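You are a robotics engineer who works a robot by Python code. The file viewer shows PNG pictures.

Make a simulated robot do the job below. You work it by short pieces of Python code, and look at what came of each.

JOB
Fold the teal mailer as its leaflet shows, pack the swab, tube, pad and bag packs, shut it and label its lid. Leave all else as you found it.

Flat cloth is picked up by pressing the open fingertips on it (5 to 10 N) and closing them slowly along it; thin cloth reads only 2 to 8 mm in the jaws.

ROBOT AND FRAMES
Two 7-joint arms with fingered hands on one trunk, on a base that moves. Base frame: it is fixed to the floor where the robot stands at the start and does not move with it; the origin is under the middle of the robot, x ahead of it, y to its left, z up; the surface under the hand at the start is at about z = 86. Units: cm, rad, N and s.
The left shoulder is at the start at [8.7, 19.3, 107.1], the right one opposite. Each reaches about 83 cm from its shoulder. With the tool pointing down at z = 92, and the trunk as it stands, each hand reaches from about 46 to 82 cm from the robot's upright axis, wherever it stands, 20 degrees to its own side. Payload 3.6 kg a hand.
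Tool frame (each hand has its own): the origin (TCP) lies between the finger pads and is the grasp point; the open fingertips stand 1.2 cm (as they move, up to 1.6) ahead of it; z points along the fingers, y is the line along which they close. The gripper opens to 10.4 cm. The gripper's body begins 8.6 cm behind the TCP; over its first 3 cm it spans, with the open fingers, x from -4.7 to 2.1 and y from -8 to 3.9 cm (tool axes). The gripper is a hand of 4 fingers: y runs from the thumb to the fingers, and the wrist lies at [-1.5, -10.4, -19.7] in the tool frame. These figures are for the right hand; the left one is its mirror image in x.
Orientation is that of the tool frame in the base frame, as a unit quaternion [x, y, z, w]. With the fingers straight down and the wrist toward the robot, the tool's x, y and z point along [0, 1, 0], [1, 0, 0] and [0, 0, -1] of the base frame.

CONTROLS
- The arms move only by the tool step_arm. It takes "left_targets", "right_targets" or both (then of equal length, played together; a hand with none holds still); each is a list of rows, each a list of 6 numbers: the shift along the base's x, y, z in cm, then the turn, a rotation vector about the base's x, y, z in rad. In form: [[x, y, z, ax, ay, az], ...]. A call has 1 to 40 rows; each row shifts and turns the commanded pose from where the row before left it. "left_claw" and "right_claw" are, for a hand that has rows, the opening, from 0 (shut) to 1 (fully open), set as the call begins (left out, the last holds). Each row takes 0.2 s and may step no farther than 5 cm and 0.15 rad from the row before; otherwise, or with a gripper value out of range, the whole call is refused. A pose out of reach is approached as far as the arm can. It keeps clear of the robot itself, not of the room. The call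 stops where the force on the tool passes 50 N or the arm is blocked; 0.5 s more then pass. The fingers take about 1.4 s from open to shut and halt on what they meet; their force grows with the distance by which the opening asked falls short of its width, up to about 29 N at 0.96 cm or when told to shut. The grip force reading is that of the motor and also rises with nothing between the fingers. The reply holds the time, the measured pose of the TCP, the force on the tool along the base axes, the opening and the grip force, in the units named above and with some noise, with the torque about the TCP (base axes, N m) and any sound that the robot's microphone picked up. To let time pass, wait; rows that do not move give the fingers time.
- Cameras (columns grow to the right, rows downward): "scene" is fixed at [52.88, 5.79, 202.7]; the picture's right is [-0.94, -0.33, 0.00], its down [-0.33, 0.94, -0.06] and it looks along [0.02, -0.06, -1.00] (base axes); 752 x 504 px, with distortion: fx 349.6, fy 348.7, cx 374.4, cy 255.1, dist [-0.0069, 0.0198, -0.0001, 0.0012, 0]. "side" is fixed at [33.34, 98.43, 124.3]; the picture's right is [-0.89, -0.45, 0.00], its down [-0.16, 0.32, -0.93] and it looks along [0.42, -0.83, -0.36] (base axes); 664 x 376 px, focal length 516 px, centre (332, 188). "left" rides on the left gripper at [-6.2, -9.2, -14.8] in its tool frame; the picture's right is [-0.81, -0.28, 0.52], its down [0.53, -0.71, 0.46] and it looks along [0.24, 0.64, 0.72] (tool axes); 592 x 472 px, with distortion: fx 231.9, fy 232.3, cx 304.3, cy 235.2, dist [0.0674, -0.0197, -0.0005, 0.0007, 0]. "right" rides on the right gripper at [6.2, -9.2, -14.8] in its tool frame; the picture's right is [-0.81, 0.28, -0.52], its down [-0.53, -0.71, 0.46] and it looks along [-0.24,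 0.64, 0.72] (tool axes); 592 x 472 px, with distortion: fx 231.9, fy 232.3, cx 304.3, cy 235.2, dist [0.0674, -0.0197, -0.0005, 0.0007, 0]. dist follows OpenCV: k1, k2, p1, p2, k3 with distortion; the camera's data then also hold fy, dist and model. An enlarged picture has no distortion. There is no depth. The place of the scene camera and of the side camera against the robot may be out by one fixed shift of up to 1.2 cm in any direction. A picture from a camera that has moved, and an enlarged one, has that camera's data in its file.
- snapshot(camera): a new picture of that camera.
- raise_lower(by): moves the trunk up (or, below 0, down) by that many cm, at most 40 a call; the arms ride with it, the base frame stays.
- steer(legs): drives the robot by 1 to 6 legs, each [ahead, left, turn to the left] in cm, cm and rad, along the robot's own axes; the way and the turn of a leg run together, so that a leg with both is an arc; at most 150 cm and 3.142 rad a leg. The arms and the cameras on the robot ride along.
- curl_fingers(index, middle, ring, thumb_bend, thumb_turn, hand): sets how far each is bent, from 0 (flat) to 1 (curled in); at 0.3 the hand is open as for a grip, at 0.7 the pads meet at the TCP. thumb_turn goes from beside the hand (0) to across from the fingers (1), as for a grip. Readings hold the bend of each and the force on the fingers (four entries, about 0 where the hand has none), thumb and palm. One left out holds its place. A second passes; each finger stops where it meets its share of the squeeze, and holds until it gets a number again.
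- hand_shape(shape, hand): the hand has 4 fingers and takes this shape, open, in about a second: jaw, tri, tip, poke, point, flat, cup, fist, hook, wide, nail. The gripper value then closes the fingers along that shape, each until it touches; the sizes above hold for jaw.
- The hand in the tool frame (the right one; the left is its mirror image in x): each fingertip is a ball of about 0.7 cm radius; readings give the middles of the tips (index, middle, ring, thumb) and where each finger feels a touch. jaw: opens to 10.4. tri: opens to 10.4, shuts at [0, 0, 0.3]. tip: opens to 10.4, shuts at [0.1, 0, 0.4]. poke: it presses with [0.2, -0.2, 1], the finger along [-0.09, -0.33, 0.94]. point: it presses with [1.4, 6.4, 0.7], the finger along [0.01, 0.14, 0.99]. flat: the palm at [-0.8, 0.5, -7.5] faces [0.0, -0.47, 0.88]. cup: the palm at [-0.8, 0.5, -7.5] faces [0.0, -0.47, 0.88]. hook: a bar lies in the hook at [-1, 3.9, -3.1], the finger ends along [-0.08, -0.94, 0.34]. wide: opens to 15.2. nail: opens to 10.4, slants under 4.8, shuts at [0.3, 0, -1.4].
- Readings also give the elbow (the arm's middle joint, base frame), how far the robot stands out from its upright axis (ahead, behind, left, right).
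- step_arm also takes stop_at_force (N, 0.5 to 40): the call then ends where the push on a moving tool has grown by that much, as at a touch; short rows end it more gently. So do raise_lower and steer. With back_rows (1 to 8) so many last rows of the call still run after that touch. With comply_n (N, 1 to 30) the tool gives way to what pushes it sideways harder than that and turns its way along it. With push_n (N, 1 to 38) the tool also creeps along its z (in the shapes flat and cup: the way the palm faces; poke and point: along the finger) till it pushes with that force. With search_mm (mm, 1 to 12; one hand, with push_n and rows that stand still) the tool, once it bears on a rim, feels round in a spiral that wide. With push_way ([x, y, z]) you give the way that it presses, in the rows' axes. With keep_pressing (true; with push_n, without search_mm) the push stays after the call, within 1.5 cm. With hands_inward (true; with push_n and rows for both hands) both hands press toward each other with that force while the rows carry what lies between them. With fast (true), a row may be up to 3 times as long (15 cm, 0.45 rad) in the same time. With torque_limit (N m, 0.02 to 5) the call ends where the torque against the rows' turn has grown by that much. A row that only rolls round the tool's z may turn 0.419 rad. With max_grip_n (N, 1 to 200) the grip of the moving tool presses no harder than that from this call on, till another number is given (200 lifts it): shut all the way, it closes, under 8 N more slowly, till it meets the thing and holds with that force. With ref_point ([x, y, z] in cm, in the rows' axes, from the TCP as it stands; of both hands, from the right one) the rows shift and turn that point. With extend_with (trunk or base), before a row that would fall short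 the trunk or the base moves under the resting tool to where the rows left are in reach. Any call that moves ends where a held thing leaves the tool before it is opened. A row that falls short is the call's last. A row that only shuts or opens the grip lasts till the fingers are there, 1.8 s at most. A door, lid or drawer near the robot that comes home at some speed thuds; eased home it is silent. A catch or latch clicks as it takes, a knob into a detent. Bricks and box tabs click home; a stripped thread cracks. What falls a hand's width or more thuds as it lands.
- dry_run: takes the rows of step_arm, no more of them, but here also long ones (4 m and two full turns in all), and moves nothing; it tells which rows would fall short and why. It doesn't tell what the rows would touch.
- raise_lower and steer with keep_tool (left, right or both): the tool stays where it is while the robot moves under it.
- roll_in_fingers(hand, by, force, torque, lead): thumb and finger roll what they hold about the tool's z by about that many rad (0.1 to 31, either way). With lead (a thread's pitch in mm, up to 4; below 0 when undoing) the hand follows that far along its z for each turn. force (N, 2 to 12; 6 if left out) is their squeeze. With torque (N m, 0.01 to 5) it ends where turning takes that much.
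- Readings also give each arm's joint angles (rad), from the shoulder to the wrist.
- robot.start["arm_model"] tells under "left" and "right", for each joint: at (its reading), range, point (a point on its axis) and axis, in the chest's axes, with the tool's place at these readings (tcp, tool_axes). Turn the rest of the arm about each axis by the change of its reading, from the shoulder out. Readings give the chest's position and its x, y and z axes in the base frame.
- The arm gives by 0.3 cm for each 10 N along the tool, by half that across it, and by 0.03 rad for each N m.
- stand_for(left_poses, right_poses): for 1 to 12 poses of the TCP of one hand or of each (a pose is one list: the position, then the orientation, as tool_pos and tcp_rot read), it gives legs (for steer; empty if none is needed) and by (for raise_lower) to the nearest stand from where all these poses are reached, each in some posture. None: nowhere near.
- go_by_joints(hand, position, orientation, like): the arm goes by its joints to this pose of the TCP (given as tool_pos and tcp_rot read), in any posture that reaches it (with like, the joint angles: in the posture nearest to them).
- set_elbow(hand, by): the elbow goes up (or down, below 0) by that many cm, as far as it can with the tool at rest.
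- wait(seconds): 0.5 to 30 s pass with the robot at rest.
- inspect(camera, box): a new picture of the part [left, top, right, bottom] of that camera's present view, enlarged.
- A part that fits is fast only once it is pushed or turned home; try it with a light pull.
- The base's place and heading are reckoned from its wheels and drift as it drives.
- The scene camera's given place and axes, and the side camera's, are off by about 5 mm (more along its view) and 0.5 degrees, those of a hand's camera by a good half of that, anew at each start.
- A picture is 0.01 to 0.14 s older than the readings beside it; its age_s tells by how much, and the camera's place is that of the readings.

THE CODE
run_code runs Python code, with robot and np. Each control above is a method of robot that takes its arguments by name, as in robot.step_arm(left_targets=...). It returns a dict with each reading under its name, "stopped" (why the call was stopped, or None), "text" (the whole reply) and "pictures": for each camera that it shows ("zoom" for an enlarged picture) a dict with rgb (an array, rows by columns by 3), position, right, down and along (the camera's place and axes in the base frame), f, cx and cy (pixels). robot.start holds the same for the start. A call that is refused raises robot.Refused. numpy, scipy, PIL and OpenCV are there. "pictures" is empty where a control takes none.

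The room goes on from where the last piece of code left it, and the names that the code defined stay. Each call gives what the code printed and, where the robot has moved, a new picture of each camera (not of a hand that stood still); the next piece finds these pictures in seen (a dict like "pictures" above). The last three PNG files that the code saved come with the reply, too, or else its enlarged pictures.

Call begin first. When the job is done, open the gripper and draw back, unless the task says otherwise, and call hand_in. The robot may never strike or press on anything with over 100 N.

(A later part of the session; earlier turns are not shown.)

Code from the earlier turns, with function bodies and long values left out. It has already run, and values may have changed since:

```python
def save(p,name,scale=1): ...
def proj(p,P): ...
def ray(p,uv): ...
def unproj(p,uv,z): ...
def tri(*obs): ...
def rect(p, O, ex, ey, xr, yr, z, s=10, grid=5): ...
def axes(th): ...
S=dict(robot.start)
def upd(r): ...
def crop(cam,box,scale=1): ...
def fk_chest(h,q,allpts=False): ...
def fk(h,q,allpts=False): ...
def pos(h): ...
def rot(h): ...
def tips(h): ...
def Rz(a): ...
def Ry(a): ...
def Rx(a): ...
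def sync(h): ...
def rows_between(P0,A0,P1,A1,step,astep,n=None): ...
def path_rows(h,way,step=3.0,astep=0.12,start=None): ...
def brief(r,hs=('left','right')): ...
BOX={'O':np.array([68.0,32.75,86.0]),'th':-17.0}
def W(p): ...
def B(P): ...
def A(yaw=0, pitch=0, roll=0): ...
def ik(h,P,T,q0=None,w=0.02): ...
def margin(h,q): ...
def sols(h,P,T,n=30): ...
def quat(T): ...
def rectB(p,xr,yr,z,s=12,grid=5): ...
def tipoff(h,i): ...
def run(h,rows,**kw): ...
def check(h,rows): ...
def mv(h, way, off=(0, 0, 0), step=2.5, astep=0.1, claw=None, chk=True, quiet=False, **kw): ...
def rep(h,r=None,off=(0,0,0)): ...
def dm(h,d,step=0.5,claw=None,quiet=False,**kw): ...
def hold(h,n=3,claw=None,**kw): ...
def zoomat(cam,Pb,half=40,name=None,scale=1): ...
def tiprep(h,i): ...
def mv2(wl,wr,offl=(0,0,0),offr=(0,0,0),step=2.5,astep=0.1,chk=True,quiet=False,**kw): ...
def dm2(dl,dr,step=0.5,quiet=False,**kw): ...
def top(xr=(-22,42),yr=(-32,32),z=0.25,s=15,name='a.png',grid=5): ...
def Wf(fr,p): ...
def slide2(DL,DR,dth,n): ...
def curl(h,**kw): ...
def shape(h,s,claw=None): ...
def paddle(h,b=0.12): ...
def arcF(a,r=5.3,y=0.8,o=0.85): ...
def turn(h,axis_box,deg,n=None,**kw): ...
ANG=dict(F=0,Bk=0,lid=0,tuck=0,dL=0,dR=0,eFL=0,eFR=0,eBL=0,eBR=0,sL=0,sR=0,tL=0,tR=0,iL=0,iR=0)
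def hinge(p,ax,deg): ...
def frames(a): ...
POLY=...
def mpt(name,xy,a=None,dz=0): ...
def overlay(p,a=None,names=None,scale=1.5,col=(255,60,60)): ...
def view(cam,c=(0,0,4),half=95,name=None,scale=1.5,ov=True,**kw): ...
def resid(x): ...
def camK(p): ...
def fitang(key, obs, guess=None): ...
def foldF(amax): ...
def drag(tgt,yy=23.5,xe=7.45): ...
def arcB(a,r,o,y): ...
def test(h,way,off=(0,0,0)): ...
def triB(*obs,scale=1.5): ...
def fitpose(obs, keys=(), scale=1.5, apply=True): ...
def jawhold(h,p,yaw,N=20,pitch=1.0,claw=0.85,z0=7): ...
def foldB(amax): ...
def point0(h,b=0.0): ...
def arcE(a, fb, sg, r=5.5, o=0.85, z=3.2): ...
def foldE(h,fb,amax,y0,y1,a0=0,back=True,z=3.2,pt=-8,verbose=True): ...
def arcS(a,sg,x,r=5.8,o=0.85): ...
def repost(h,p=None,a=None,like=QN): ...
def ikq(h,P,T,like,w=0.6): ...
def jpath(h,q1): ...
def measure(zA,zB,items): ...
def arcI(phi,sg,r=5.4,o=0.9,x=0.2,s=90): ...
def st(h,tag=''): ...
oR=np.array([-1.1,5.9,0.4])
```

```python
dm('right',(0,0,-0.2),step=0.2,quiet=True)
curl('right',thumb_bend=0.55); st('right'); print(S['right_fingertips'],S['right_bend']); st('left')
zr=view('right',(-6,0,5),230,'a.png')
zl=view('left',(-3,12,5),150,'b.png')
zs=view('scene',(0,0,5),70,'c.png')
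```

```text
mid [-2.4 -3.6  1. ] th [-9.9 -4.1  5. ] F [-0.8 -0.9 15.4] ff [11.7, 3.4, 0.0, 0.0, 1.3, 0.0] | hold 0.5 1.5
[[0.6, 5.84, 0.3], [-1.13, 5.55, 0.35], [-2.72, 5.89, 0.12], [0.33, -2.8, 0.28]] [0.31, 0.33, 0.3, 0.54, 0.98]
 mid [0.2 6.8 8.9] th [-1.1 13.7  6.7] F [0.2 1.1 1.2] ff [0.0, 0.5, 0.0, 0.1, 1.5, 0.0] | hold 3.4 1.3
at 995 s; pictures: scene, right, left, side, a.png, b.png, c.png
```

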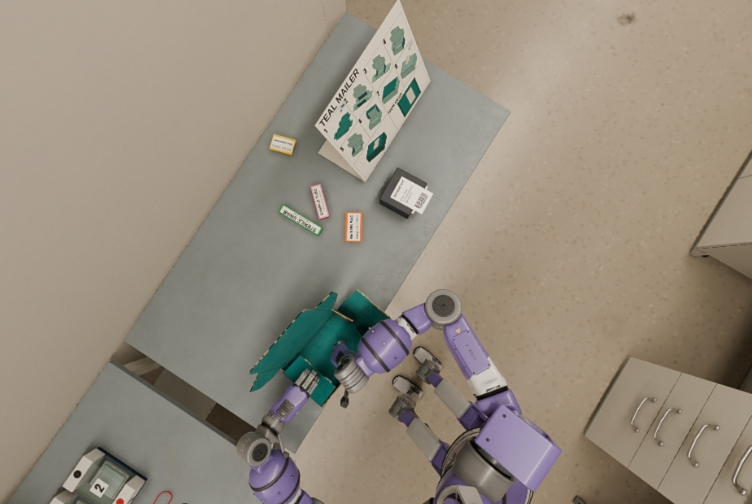

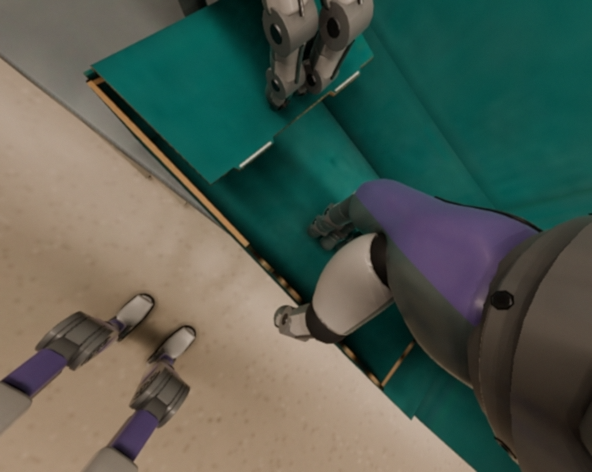

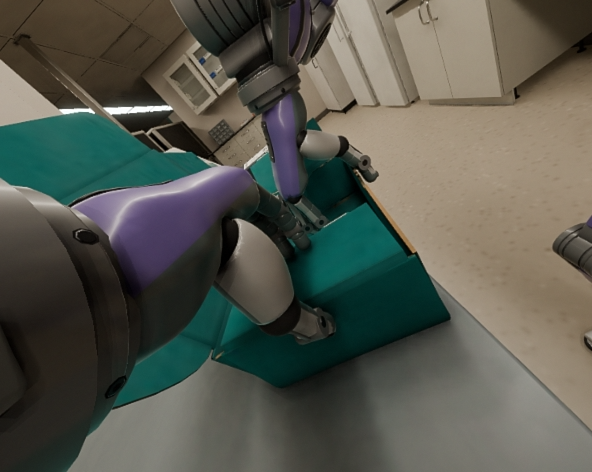

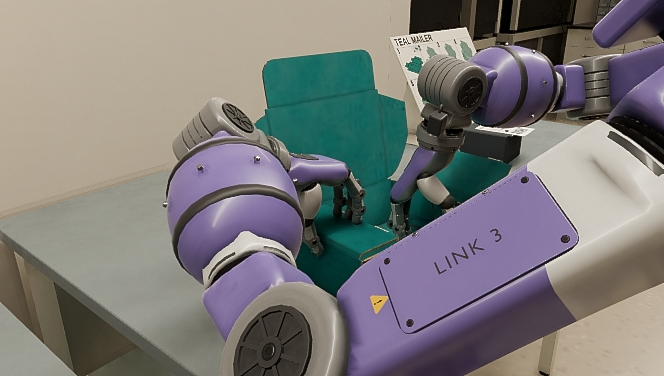

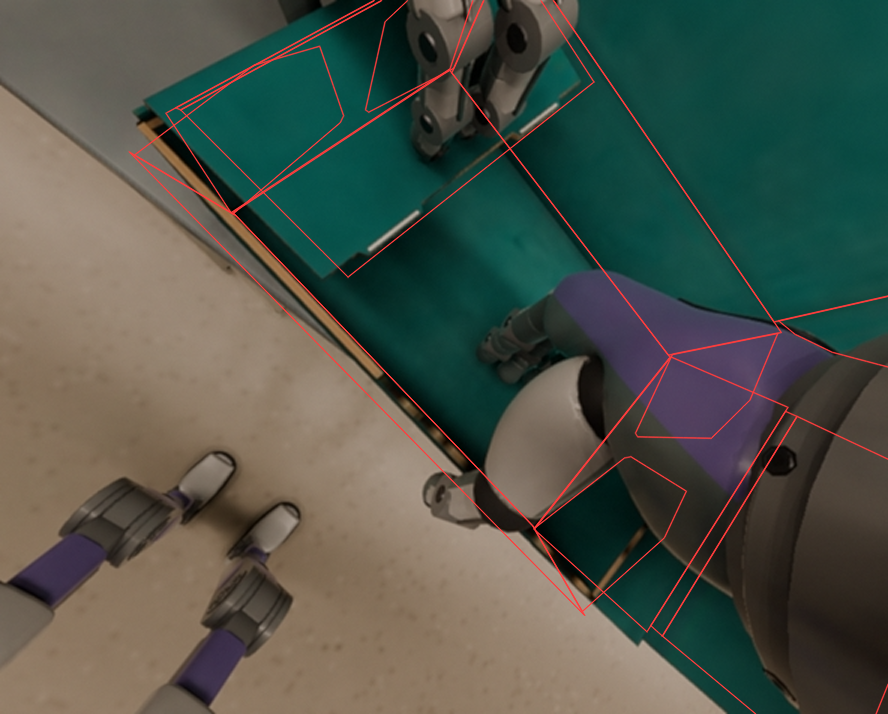

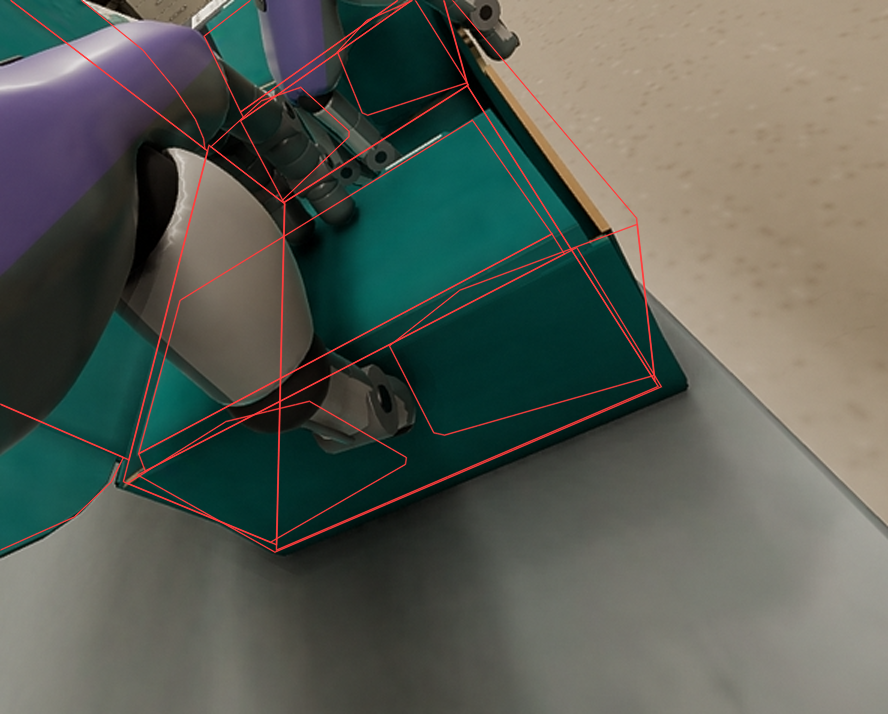

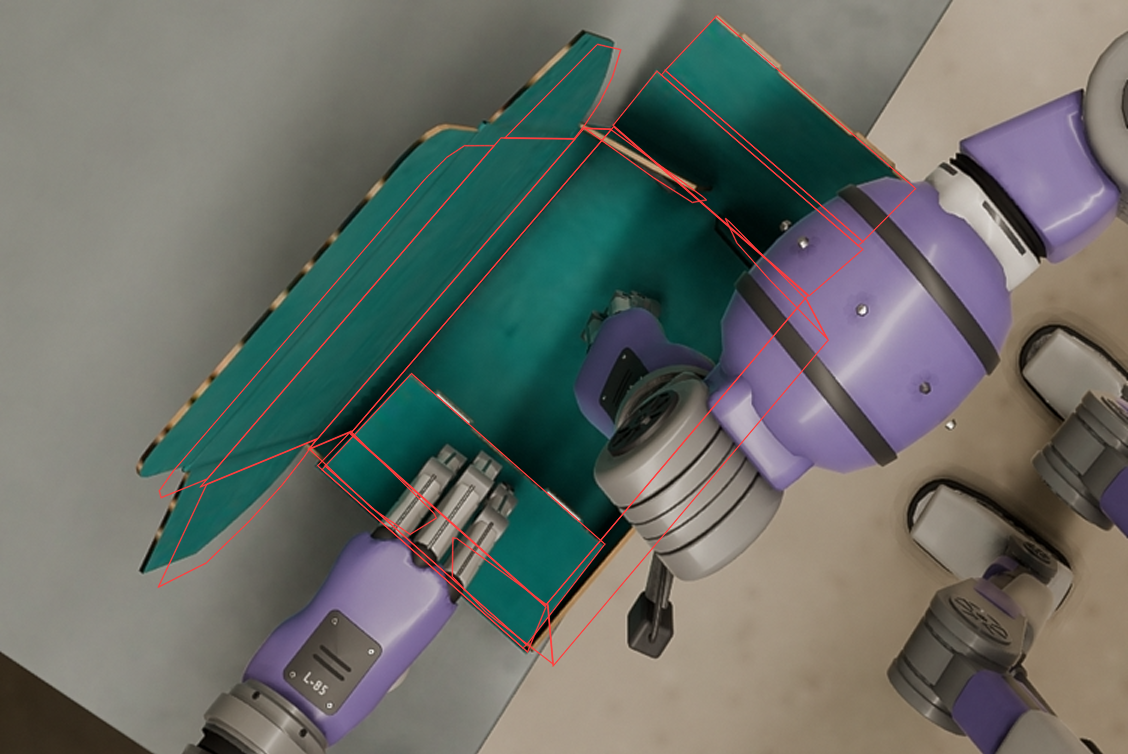

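```python
BOX['O']=BOX['O']+Rz(BOX['th'])@np.array([-0.4,0.25,0]); ANG['F']=88; ANG['lid']=-7
CL=[0.05,0.15,0.3,0.45,0.6,0.8,1.0]; CY=[1.0,1.5,2.3,3.0,3.8,4.8,5.9]
def rollstep(h,phi,pitch,r=5.3,yt=13.35,x=0.5,o=0.9,yaw=88,step=0.4):
    sg=1 if h=='left' else -1
    p=np.array(arcI(phi,sg,r,o,x)); sep=(yt-abs(p[1]))/np.cos(np.radians(pitch))
    y=np.clip(sep/2,1.0,5.9); c=float(np.interp(y,CY,CL))
    r_=mv(h,[(p,A(-sg*yaw,pitch))],off=(1.1*sg,y,0.4),step=step,astep=0.03,claw=c,quiet=True)
    st(h,'phi %d c %.2f'%(phi,c))
    for l in r_['text'].split('\n'):
        if any(k in l.lower() for k in('sound','hear','click','thud','short')): print('   !!',l)
    return r_
for phi,p in ((88,19),(96,18),(104,16),(112,14)):
    rollstep('left',phi,p)
    if sum(S['left_finger forces'][:3])>9: break
zr=view('right',(-3,9,5),150,'a.png',ov=False)
zl=view('left',(-3,12,5),150,'b.png',ov=False)
view('side',(-4,10,6),50,'c.png',ov=False)
```

```text
phi 88 c 0.56 mid [0.5 6.4 8.3] th [-0.9 13.4  6.1] F [0.4 1.2 0.1] ff [0.0, 0.5, 0.0, 0.0, 1.3, 0.0] | hold 3.1 1.3
phi 96 c 0.57 mid [0.5 6.4 8.2] th [-0.8 13.5  5.8] F [ 1.5 -0.3  1.4] ff [0.2, 0.9, 0.0, 0.0, 0.5, 0.1] | hold 3.2 1.3
phi 104 c 0.56 mid [0.5 6.5 7. ] th [-0.9 13.5  5. ] F [0.8 0.2 1.5] ff [0.0, 1.1, 0.0, 0.0, 0.9, 0.1] | hold 3.1 1.4
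phi 112 c 0.54 mid [0.6 6.4 6.5] th [-0.7 13.4  4.8] F [-0.8  1.   3. ] ff [0.0, 2.4, 0.1, 0.0, 0.9, 0.0] | hold 3.3 1.2
at 998 s; pictures: scene, left, side, a.png, b.png, c.png
```

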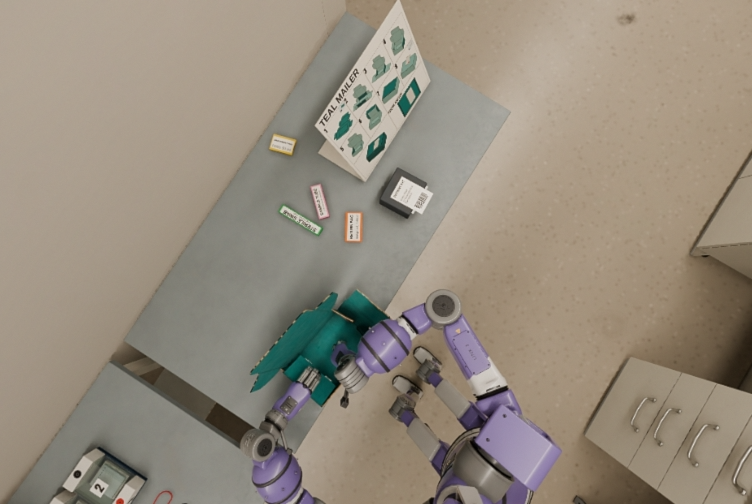

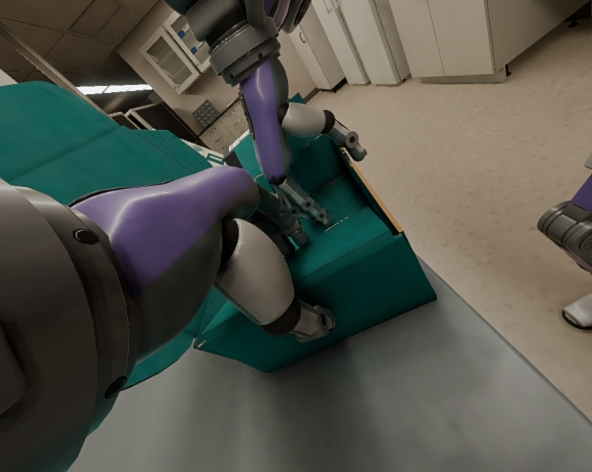

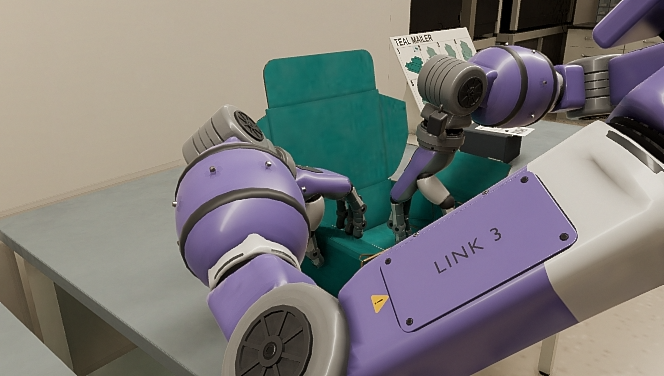

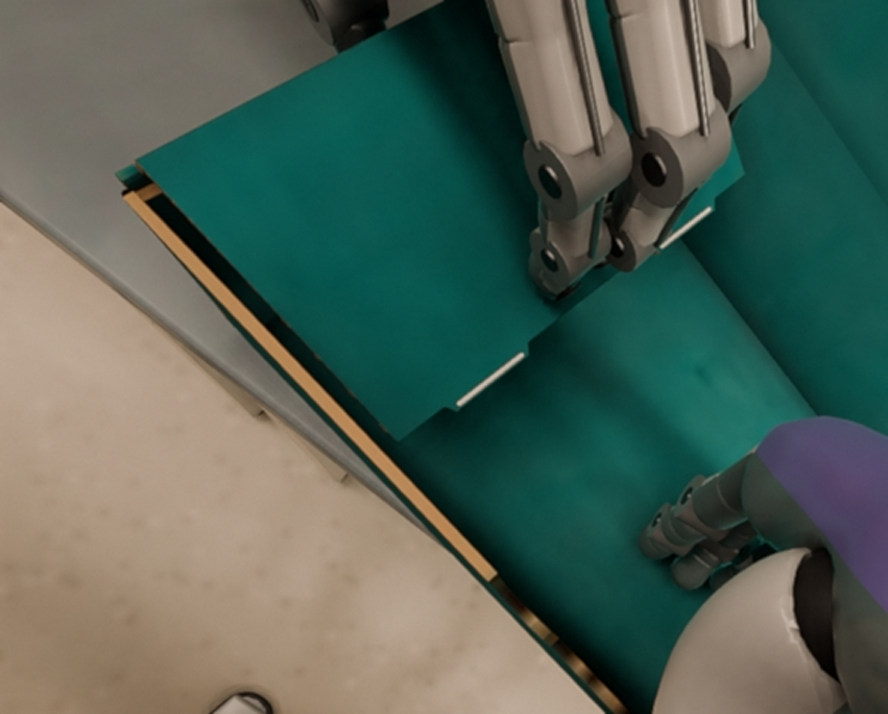

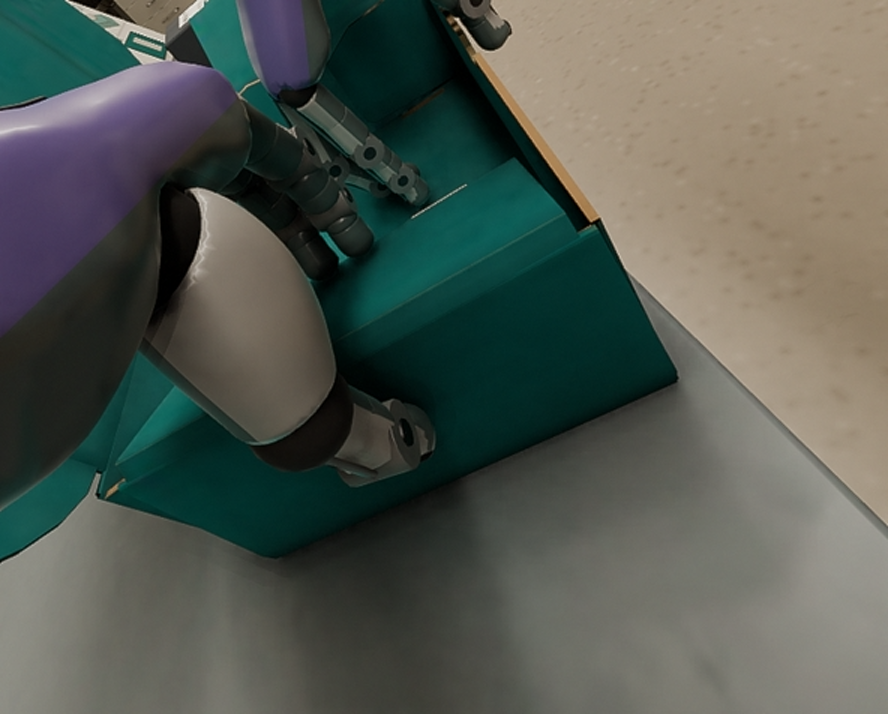

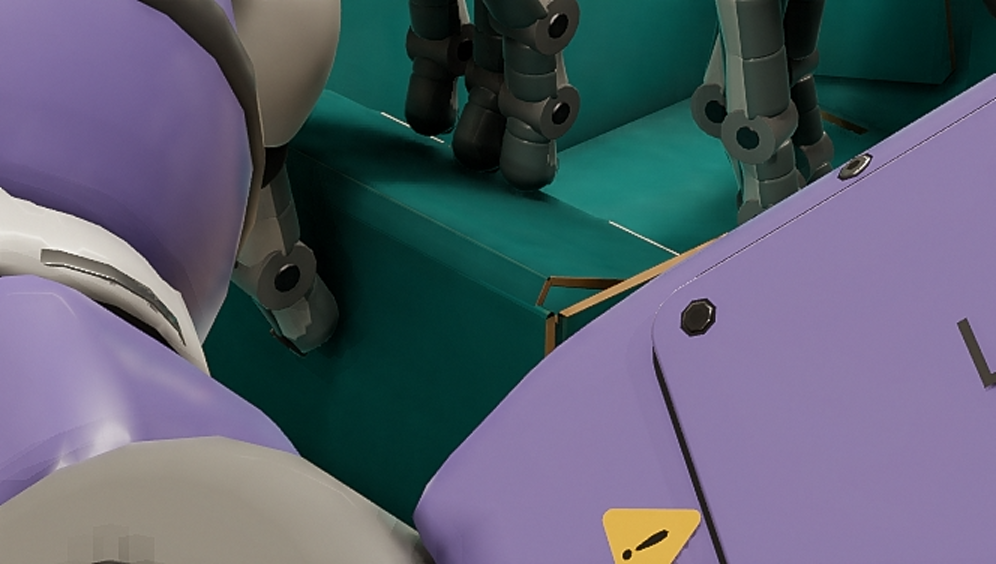

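```python
for phi,p in ((120,12),(128,10),(136,8),(144,6)):
    rollstep('left',phi,p,r=5.1)
    if sum(S['left_finger forces'][:3])>8: break
zr=view('right',(-3,9,5),150,'a.png',ov=False)
zl=view('left',(7,12,7),70,'b.png',ov=False)
view('side',(-4,10,6),50,'c.png',ov=False)
```

```text
phi 120 c 0.50 mid [0.6 6.7 6.1] th [-0.8 13.5  4.8] F [2.3 1.6 7.2] ff [1.5, 4.2, 0.3, 0.0, 3.4, 0.0] | hold 3.5 1.1
phi 128 c 0.47 mid [0.6 6.6 5.7] th [-0.8 13.4  4.6] F [-0.9  1.6 17.7] ff [3.3, 6.1, 4.4, 0.1, 4.3, 0.0] | hold 4.4 0.7
at 1000 s; pictures: scene, left, side, a.png, b.png, c.png
```

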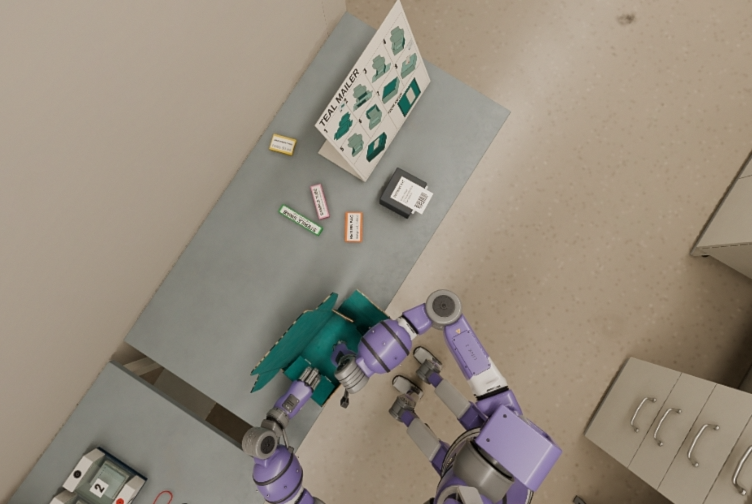

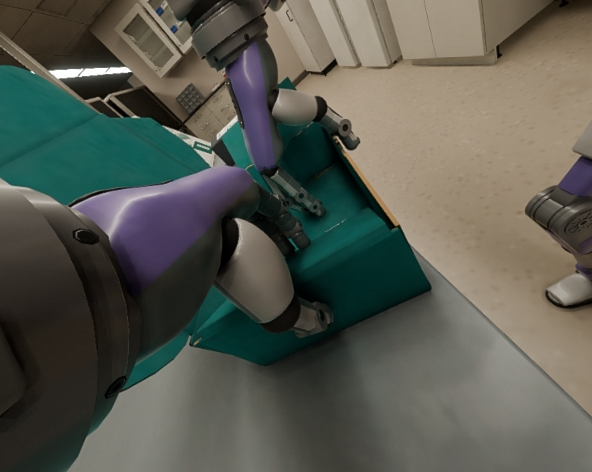

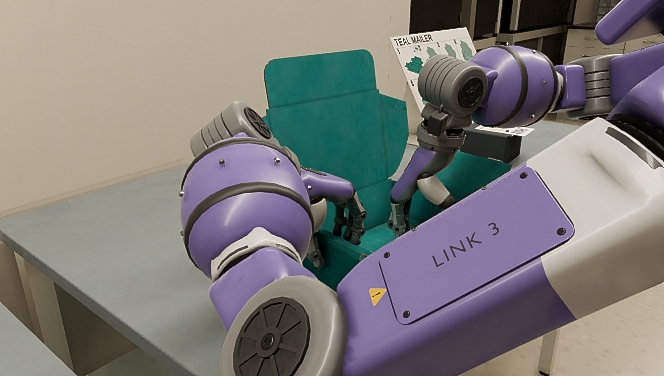

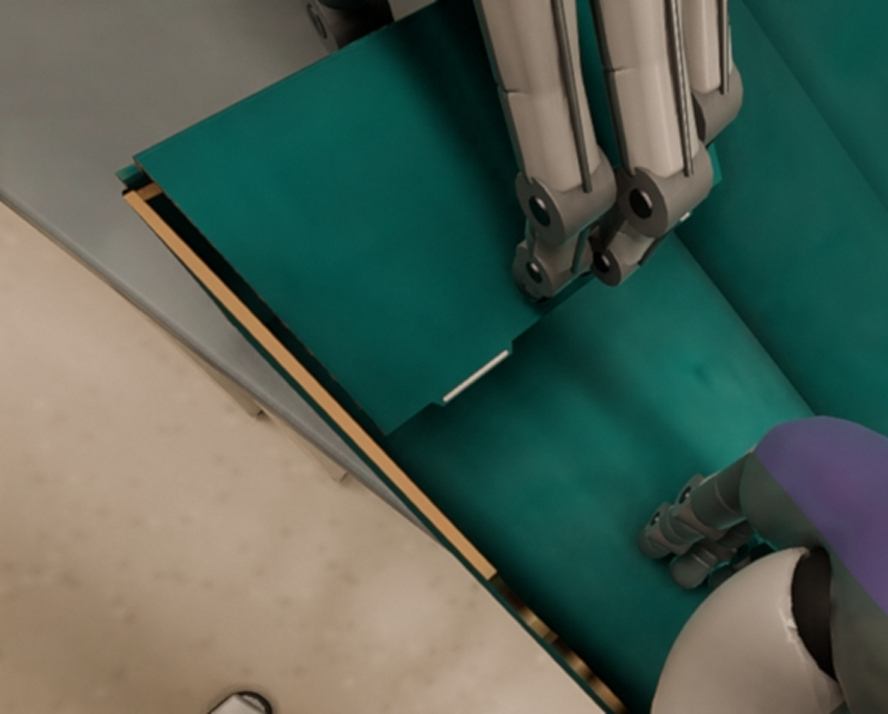

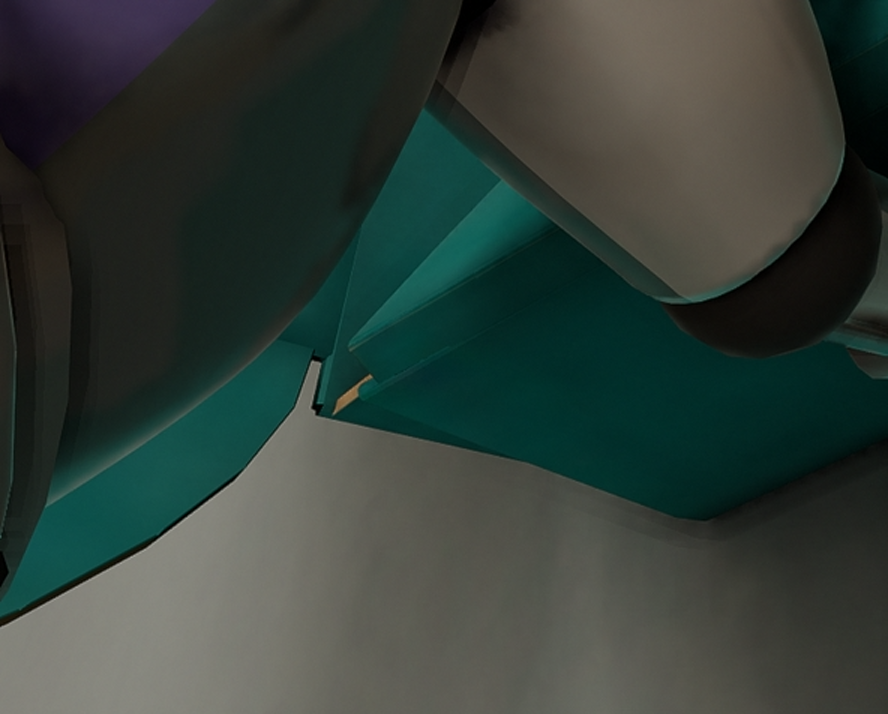

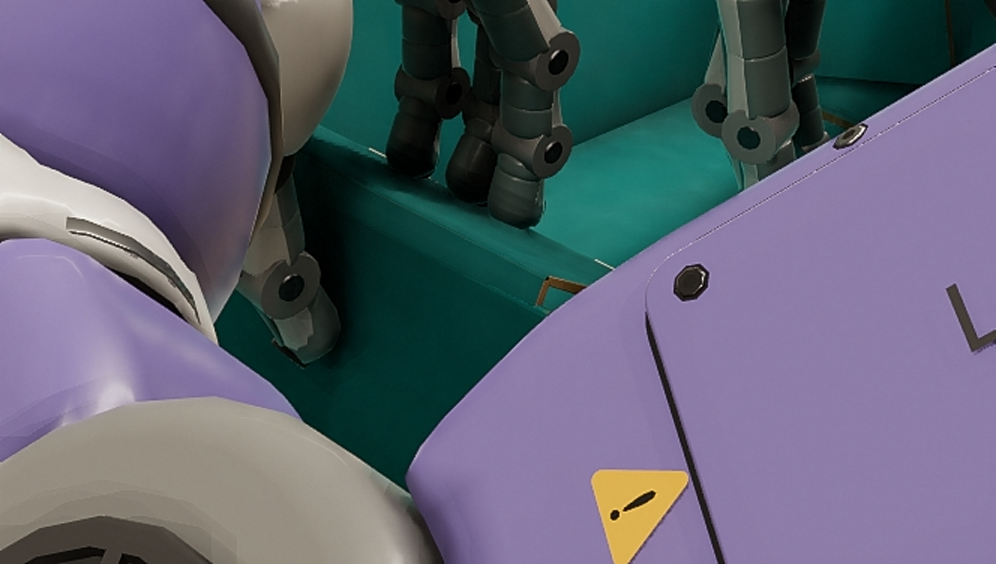

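```python
z1=view('left',(7.6,12.2,7.5),30,'a.png',ov=False)
z2=view('side',(-7.6,12,7.6),16,'b.png',ov=False)
z3=view('scene',(5,9,7),22,'c.png',ov=False)
rollstep('left',117,12,r=5.1)
```

```text
phi 117 c 0.51 mid [0.6 6.5 5.7] th [-0.7 13.4  4.2] F [ 0.1 -0.4  7.9] ff [3.0, 1.9, 2.6, 0.0, 1.0, 0.1] | hold 3.5 0.9
at 1000 s; pictures: scene, side, a.png, b.png, c.png
```

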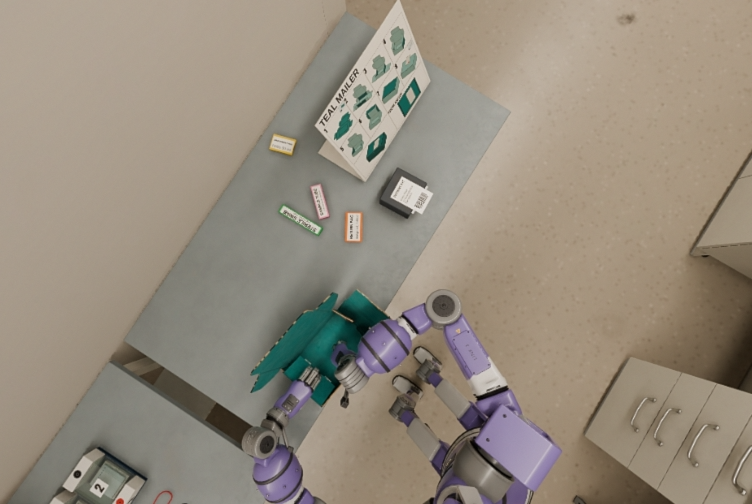

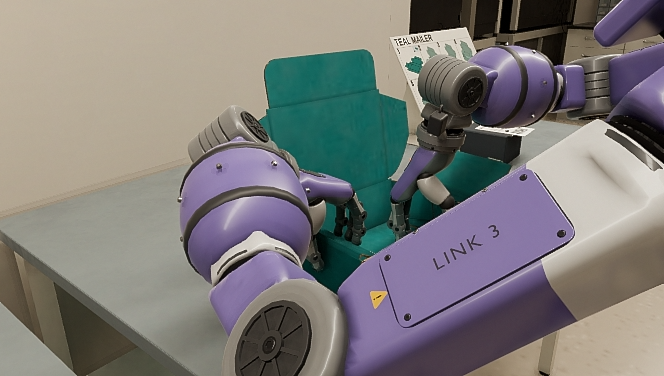

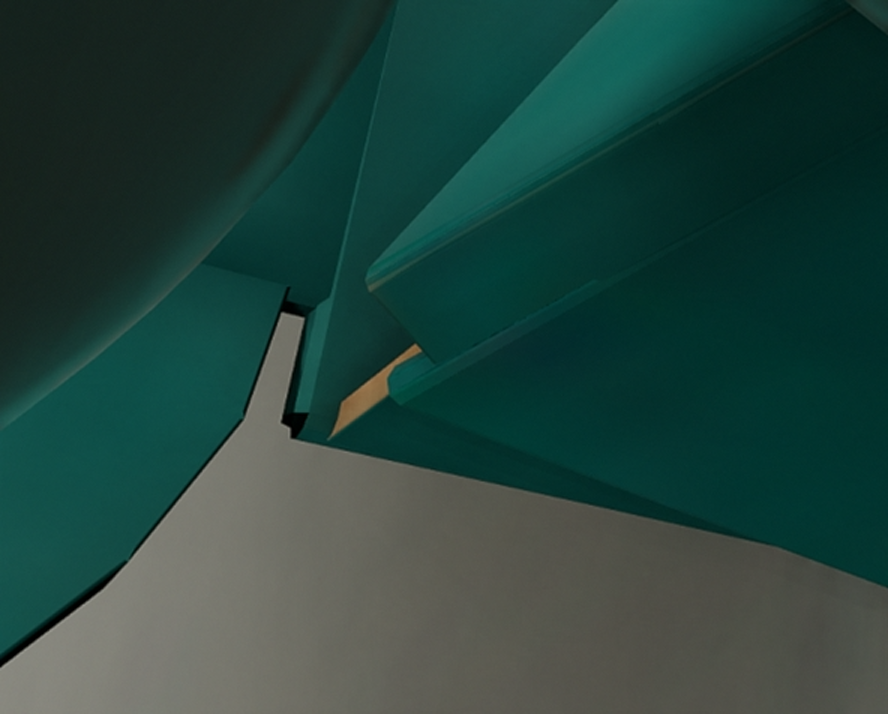

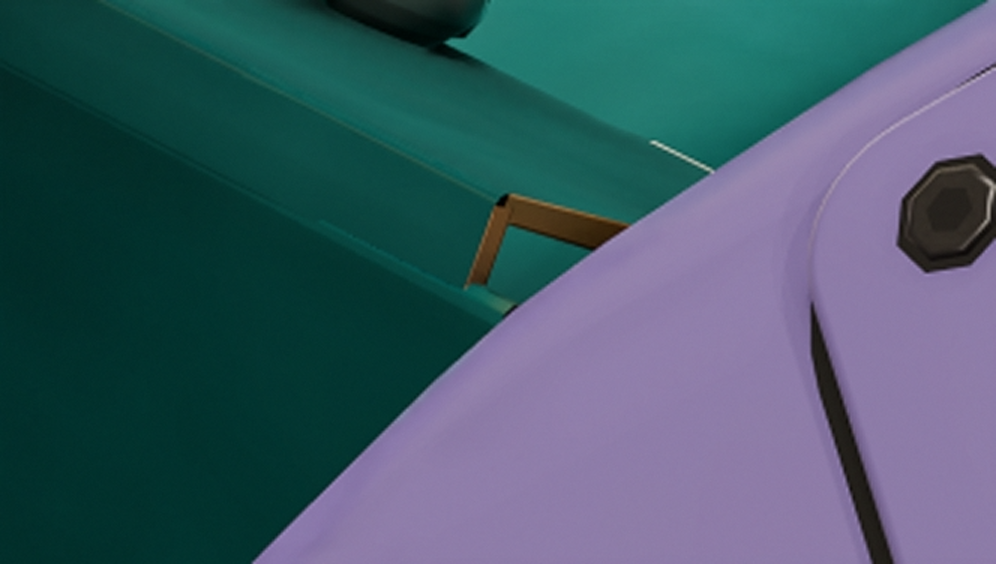

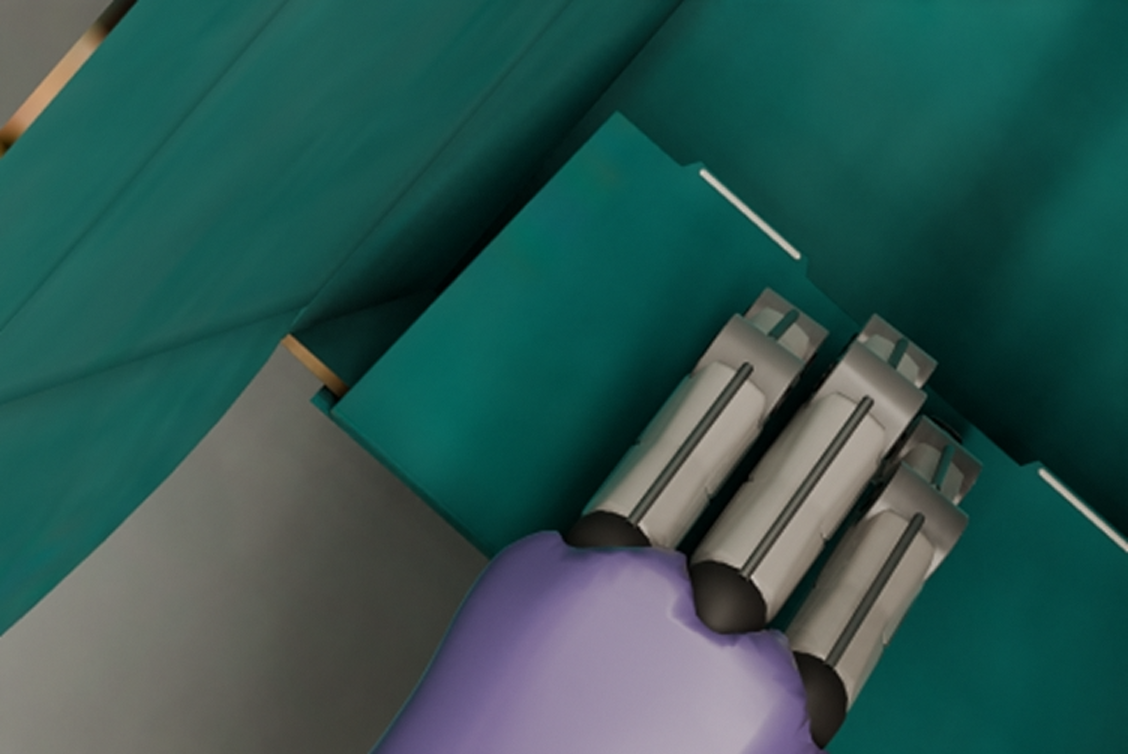

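```python
rollstep('left',108,13,r=4.7); rollstep('left',106,13,r=4.5)
curl('right',thumb_bend=0.33); st('right')
dm('right',(0,0,2),step=0.5,quiet=True)
mv('right',[((-2.4,-3.6,11.5),None),((4.0,-12.4,12.5),A(-3,8))],off=oR,step=1.5)
curl('right',index=0.2,middle=0.2,ring=0.2,thumb_bend=0.25)
print(S['right_fingertips'],S['right_bend']); print(B(tips('right')).round(2)); st('left')
zr=view('right',(0,-12,7),170,'a.png')
zs=view('scene',(0,0,5),70,'b.png')
```

```text
phi 108 c 0.49 mid [0.1 7.1 6.6] th [-1.1 13.5  5.2] F [ 0.4  1.5 -0.7] ff [1.0, 0.1, 0.0, 0.1, 2.6, 0.0] | hold 2.6 1.4
phi 106 c 0.48 mid [0.6 7.2 7.1] th [-0.8 13.5  5.6] F [-1.1  0.9 -0.7] ff [0.2, 0.7, 0.0, 0.1, 1.2, 0.0] | hold 2.8 1.3
 mid [-2.  -3.7  1.3] th [-11.6  -5.2   6.3] F [-0.5 -1.  13.8] ff [14.3, 0.5, 0.1, 0.0, 0.0, 0.1] | hold 1.0 2.6
  right pt [  4.02 -12.39  12.37] F [ 0.6 -0.5 -0.4] ff [0.0, 0.0, 0.0, 0.0, 0.0, 0.0] w 9.96 
[[0.78, 7.33, -0.41], [-1.1, 7.54, 0.06], [-2.88, 7.37, -0.52], [-0.11, -6.39, 0.05]] [0.2, 0.2, 0.2, 0.16, 1.0]
[[  5.41 -10.57  13.33]
 [  5.58 -12.47  12.89]
 [  5.24 -14.23  13.44]
 [ -8.15 -10.75  11.01]]
 mid [0.4 7.1 7. ] th [-0.9 13.5  5.6] F [-1.2 -1.   0.9] ff [0.1, 0.6, 0.1, 0.1, 0.0, 0.0] | hold 0.0 0.0
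at 1012 s; pictures: scene, right, left, side, a.png, b.png
```

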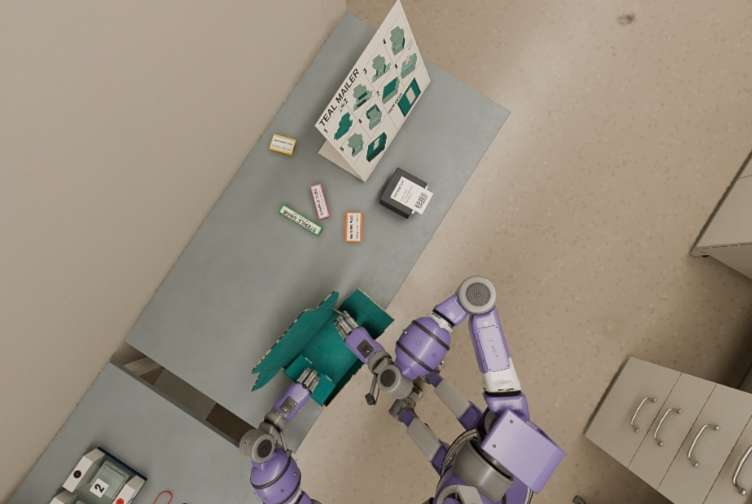

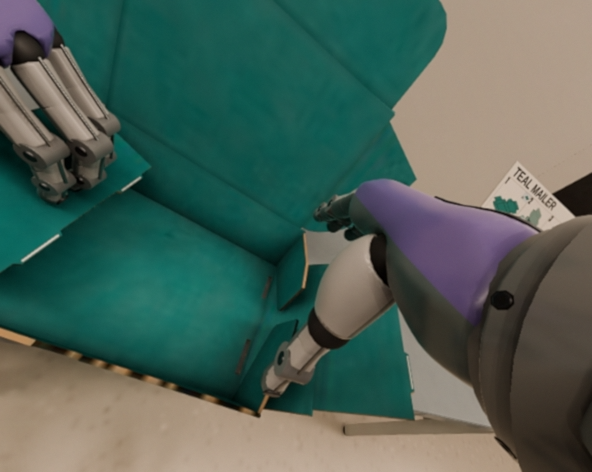

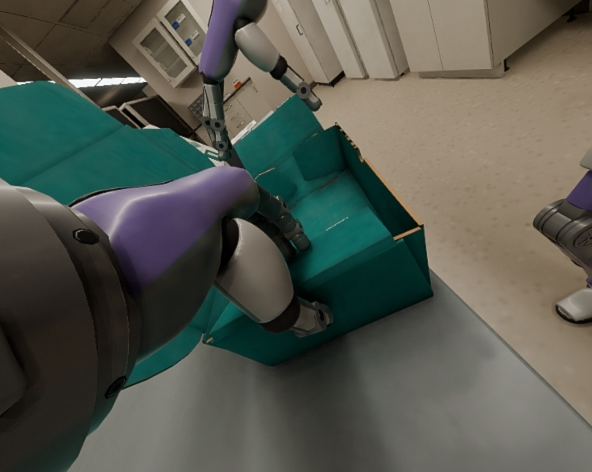

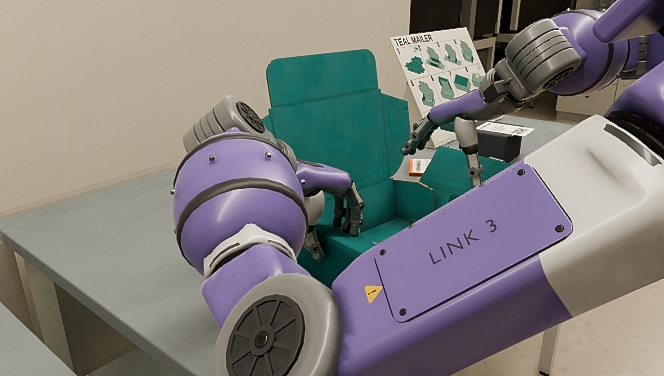

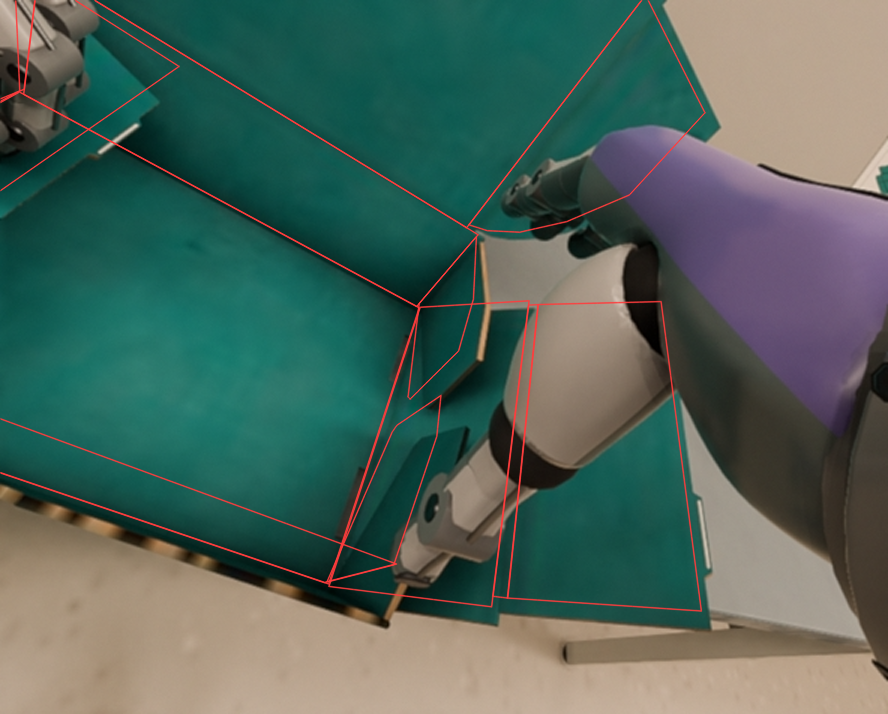

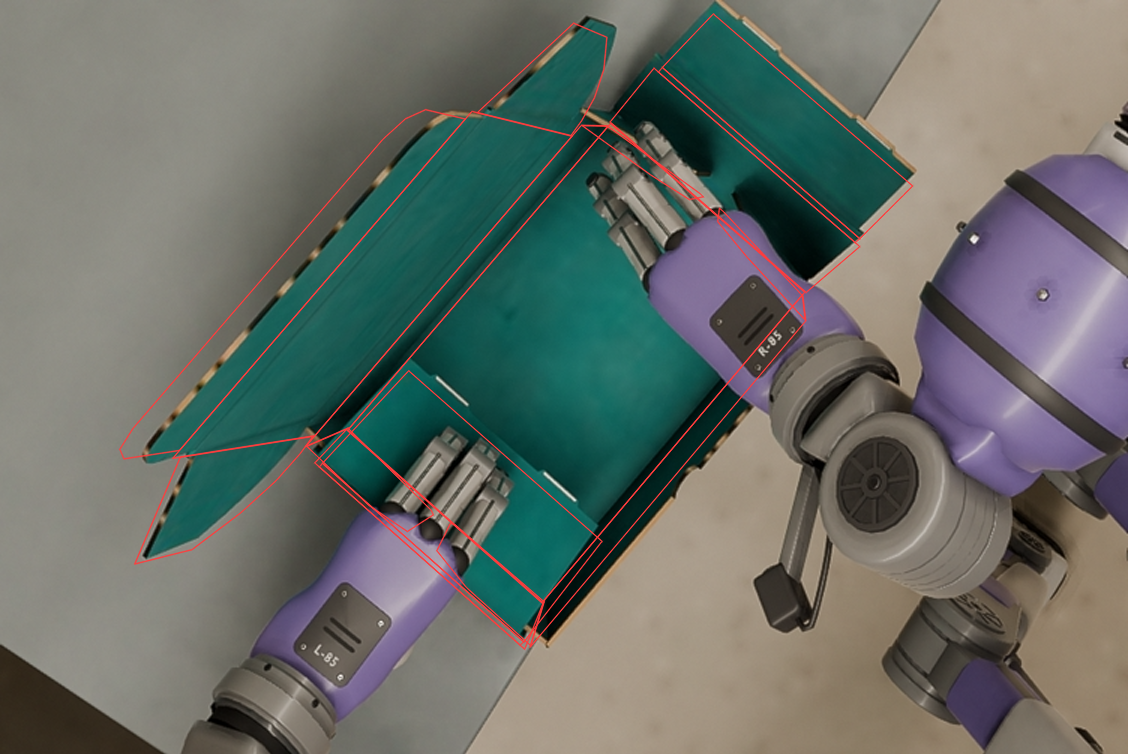

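```python
ANG.update(F=80,tL=20,iL=86,lid=-4)
oR_=[(zr,'Bk',(15.07,-12),(481,240)),(zr,'eBR',(14.6,-16.9),(488,307)),(zr,'eBR',(13.3,-19.4),(481,360)),(zr,'F',(-15.12,-12),(387,625)),(zr,'sR',(-7.95,-19.6),(497,625)),(zr,'iR',(-7.3,-27.27),(710,629)),(zr,'iL',(7.3,27.27),(158,102))]
oS_=[(zs,'iR',(7.3,-27.27),(718,2)),(zs,'iR',(-7.3,-27.27),(914,172)),(zs,'sR',(7.95,-19.6),(660,55)),(zs,'Bk',(15.07,-12),(584,111)),(zs,'Bk',(15.07,12),(308,430)),(zs,'F',(-15.12,12),(548,645)),(zs,'sL',(-7.95,19.6),(527,630))]
fitpose(oR_,keys=('F','Bk','eBR','sR','iL'),apply=False)
fitpose(oS_,keys=('F','Bk','sR'),apply=False)
fitpose(oR_+oS_,keys=('F','Bk','eBR','sR','iL'),apply=True)
print([mpt('eBR',p).round(2).tolist() for p in POLY['eBR']])
zr2=view('right',(4,-12.5,8),60,'a.png')
```

```text
shift [-0.51 -0.31  0.05] {'F': np.float64(78.9), 'Bk': np.float64(78.9), 'eBR': np.float64(77.0), 'sR': np.float64(49.1), 'iL': np.float64(89.2)} res [-0. -0.  0. -0. -0.  0.  1.  0. -1. -1. -1.  1.  0.  0.]
shift [ 0.41 -0.77 -0.31] {'F': np.float64(78.2), 'Bk': np.float64(81.2), 'sR': np.float64(49.6)} res [-1. -2.  2.  1. -2. -1.  1. -1.  0. -1.  0. -0. -1.  3.]
shift [ 0.18 -0.52 -0.99] {'F': np.float64(75.8), 'Bk': np.float64(80.4), 'eBR': np.float64(78.6), 'sR': np.float64(47.6), 'iL': np.float64(98.9)} res [  6.  -1.   3.  -1.  -1.  -2.   2.  -2.   3. -11.  -1.  -5.   4.   7.
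   9.   1.   9.   6.   4.   4.   4.   4.  -1.   1.   2.   9.  -3.   9.]
in table frame [ 1.24 -1.27  0.  ] -8.97
[[7.92, -12.0, 0.45], [1.06, -13.4, 1.61], [0.82, -13.46, 1.95], [1.62, -13.46, 6.68], [4.26, -12.97, 7.56], [9.04, -12.0, 7.05]]
at 1012 s; pictures: a.png
```

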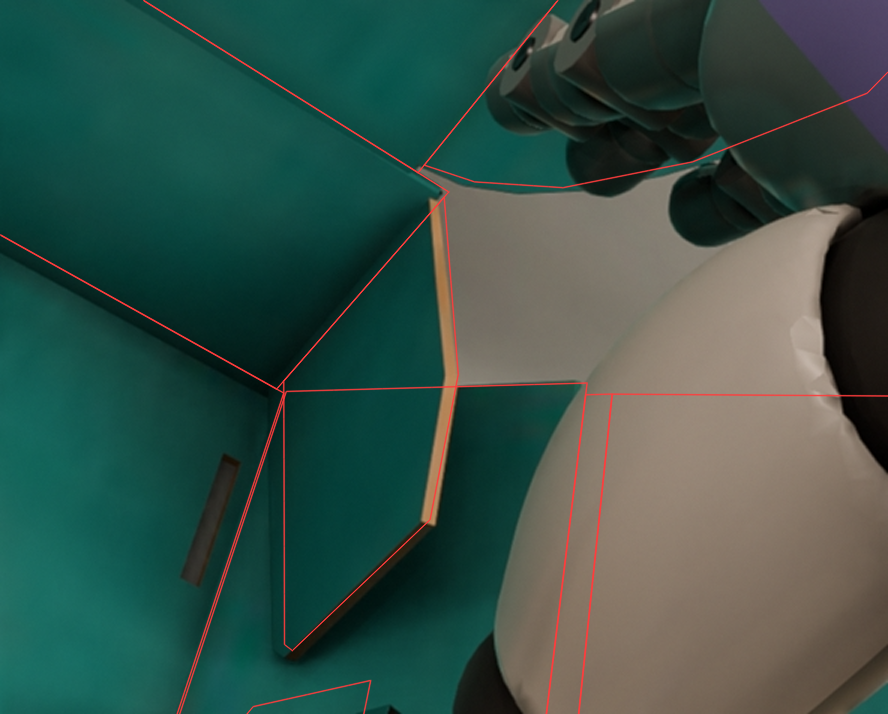

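```python
fitpose(oR_,keys=('F','Bk','eBR','sR','iL'),apply=True)
print([mpt('eBR',p).round(2).tolist() for p in POLY['eBR']])
curl('right',index=0.17,middle=0.14,ring=0.17,thumb_bend=0.17)
print(S['right_fingertips'],S['right_bend'])
om_=tipoff('right',1)
e=mpt('eBR',(14.62,-16.5)); print(e)
mv('right',[(e+np.array([0,-0.15,2.6]),A(-7,10)),(e+np.array([0,-0.15,1.3]),None)],off=om_,step=0.8)
print(B(tips('right')).round(2)); st('left')
zr=view('right',(0,-12,7),170,'a.png')
zr2=view('right',(4,-12.5,8),60,'b.png')
view('side',(4,-12.5,8),40,'c.png',ov=False)
```

```text
shift [-0.69  0.21  1.03] {'F': np.float64(78.9), 'Bk': np.float64(78.9), 'eBR': np.float64(77.0), 'sR': np.float64(49.1), 'iL': np.float64(89.2)} res [-0. -0.  0. -0. -0.  0.  1.  0. -1. -1. -1.  1.  0.  0.]
in table frame [ 0.59 -0.96  0.  ] -7.93
[[7.93, -12.0, 0.44], [1.15, -13.6, 1.78], [0.92, -13.67, 2.13], [1.84, -13.67, 6.84], [4.48, -13.11, 7.64], [9.22, -12.0, 7.02]]
[[0.78, 7.33, -0.41], [-1.15, 8.61, -0.41], [-2.9, 7.74, -0.64], [-0.25, -7.03, -0.28]] [0.19, 0.14, 0.17, 0.21, 0.99]
[  4.86827723 -13.01576515   7.58795699]
  right pt [  4.79 -13.25   8.94] F [ 1.2  0.5 -0.3] ff [0.1, 0.0, 0.1, 0.0, 0.0, 0.1] w 12.85 
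[[  3.77 -11.18   8.74]
 [  4.79 -13.25   8.94]
 [  3.69 -14.88   9.01]
 [-10.38 -10.49   6.16]]
 mid [1.  7.4 6.9] th [-0.4 13.8  5.6] F [ 0.2 -1.1  1.4] ff [0.1, 0.8, 0.0, 0.1, 0.1, 0.0] | hold 0.0 0.0
at 1016 s; pictures: scene, right, side, a.png, b.png, c.png
```

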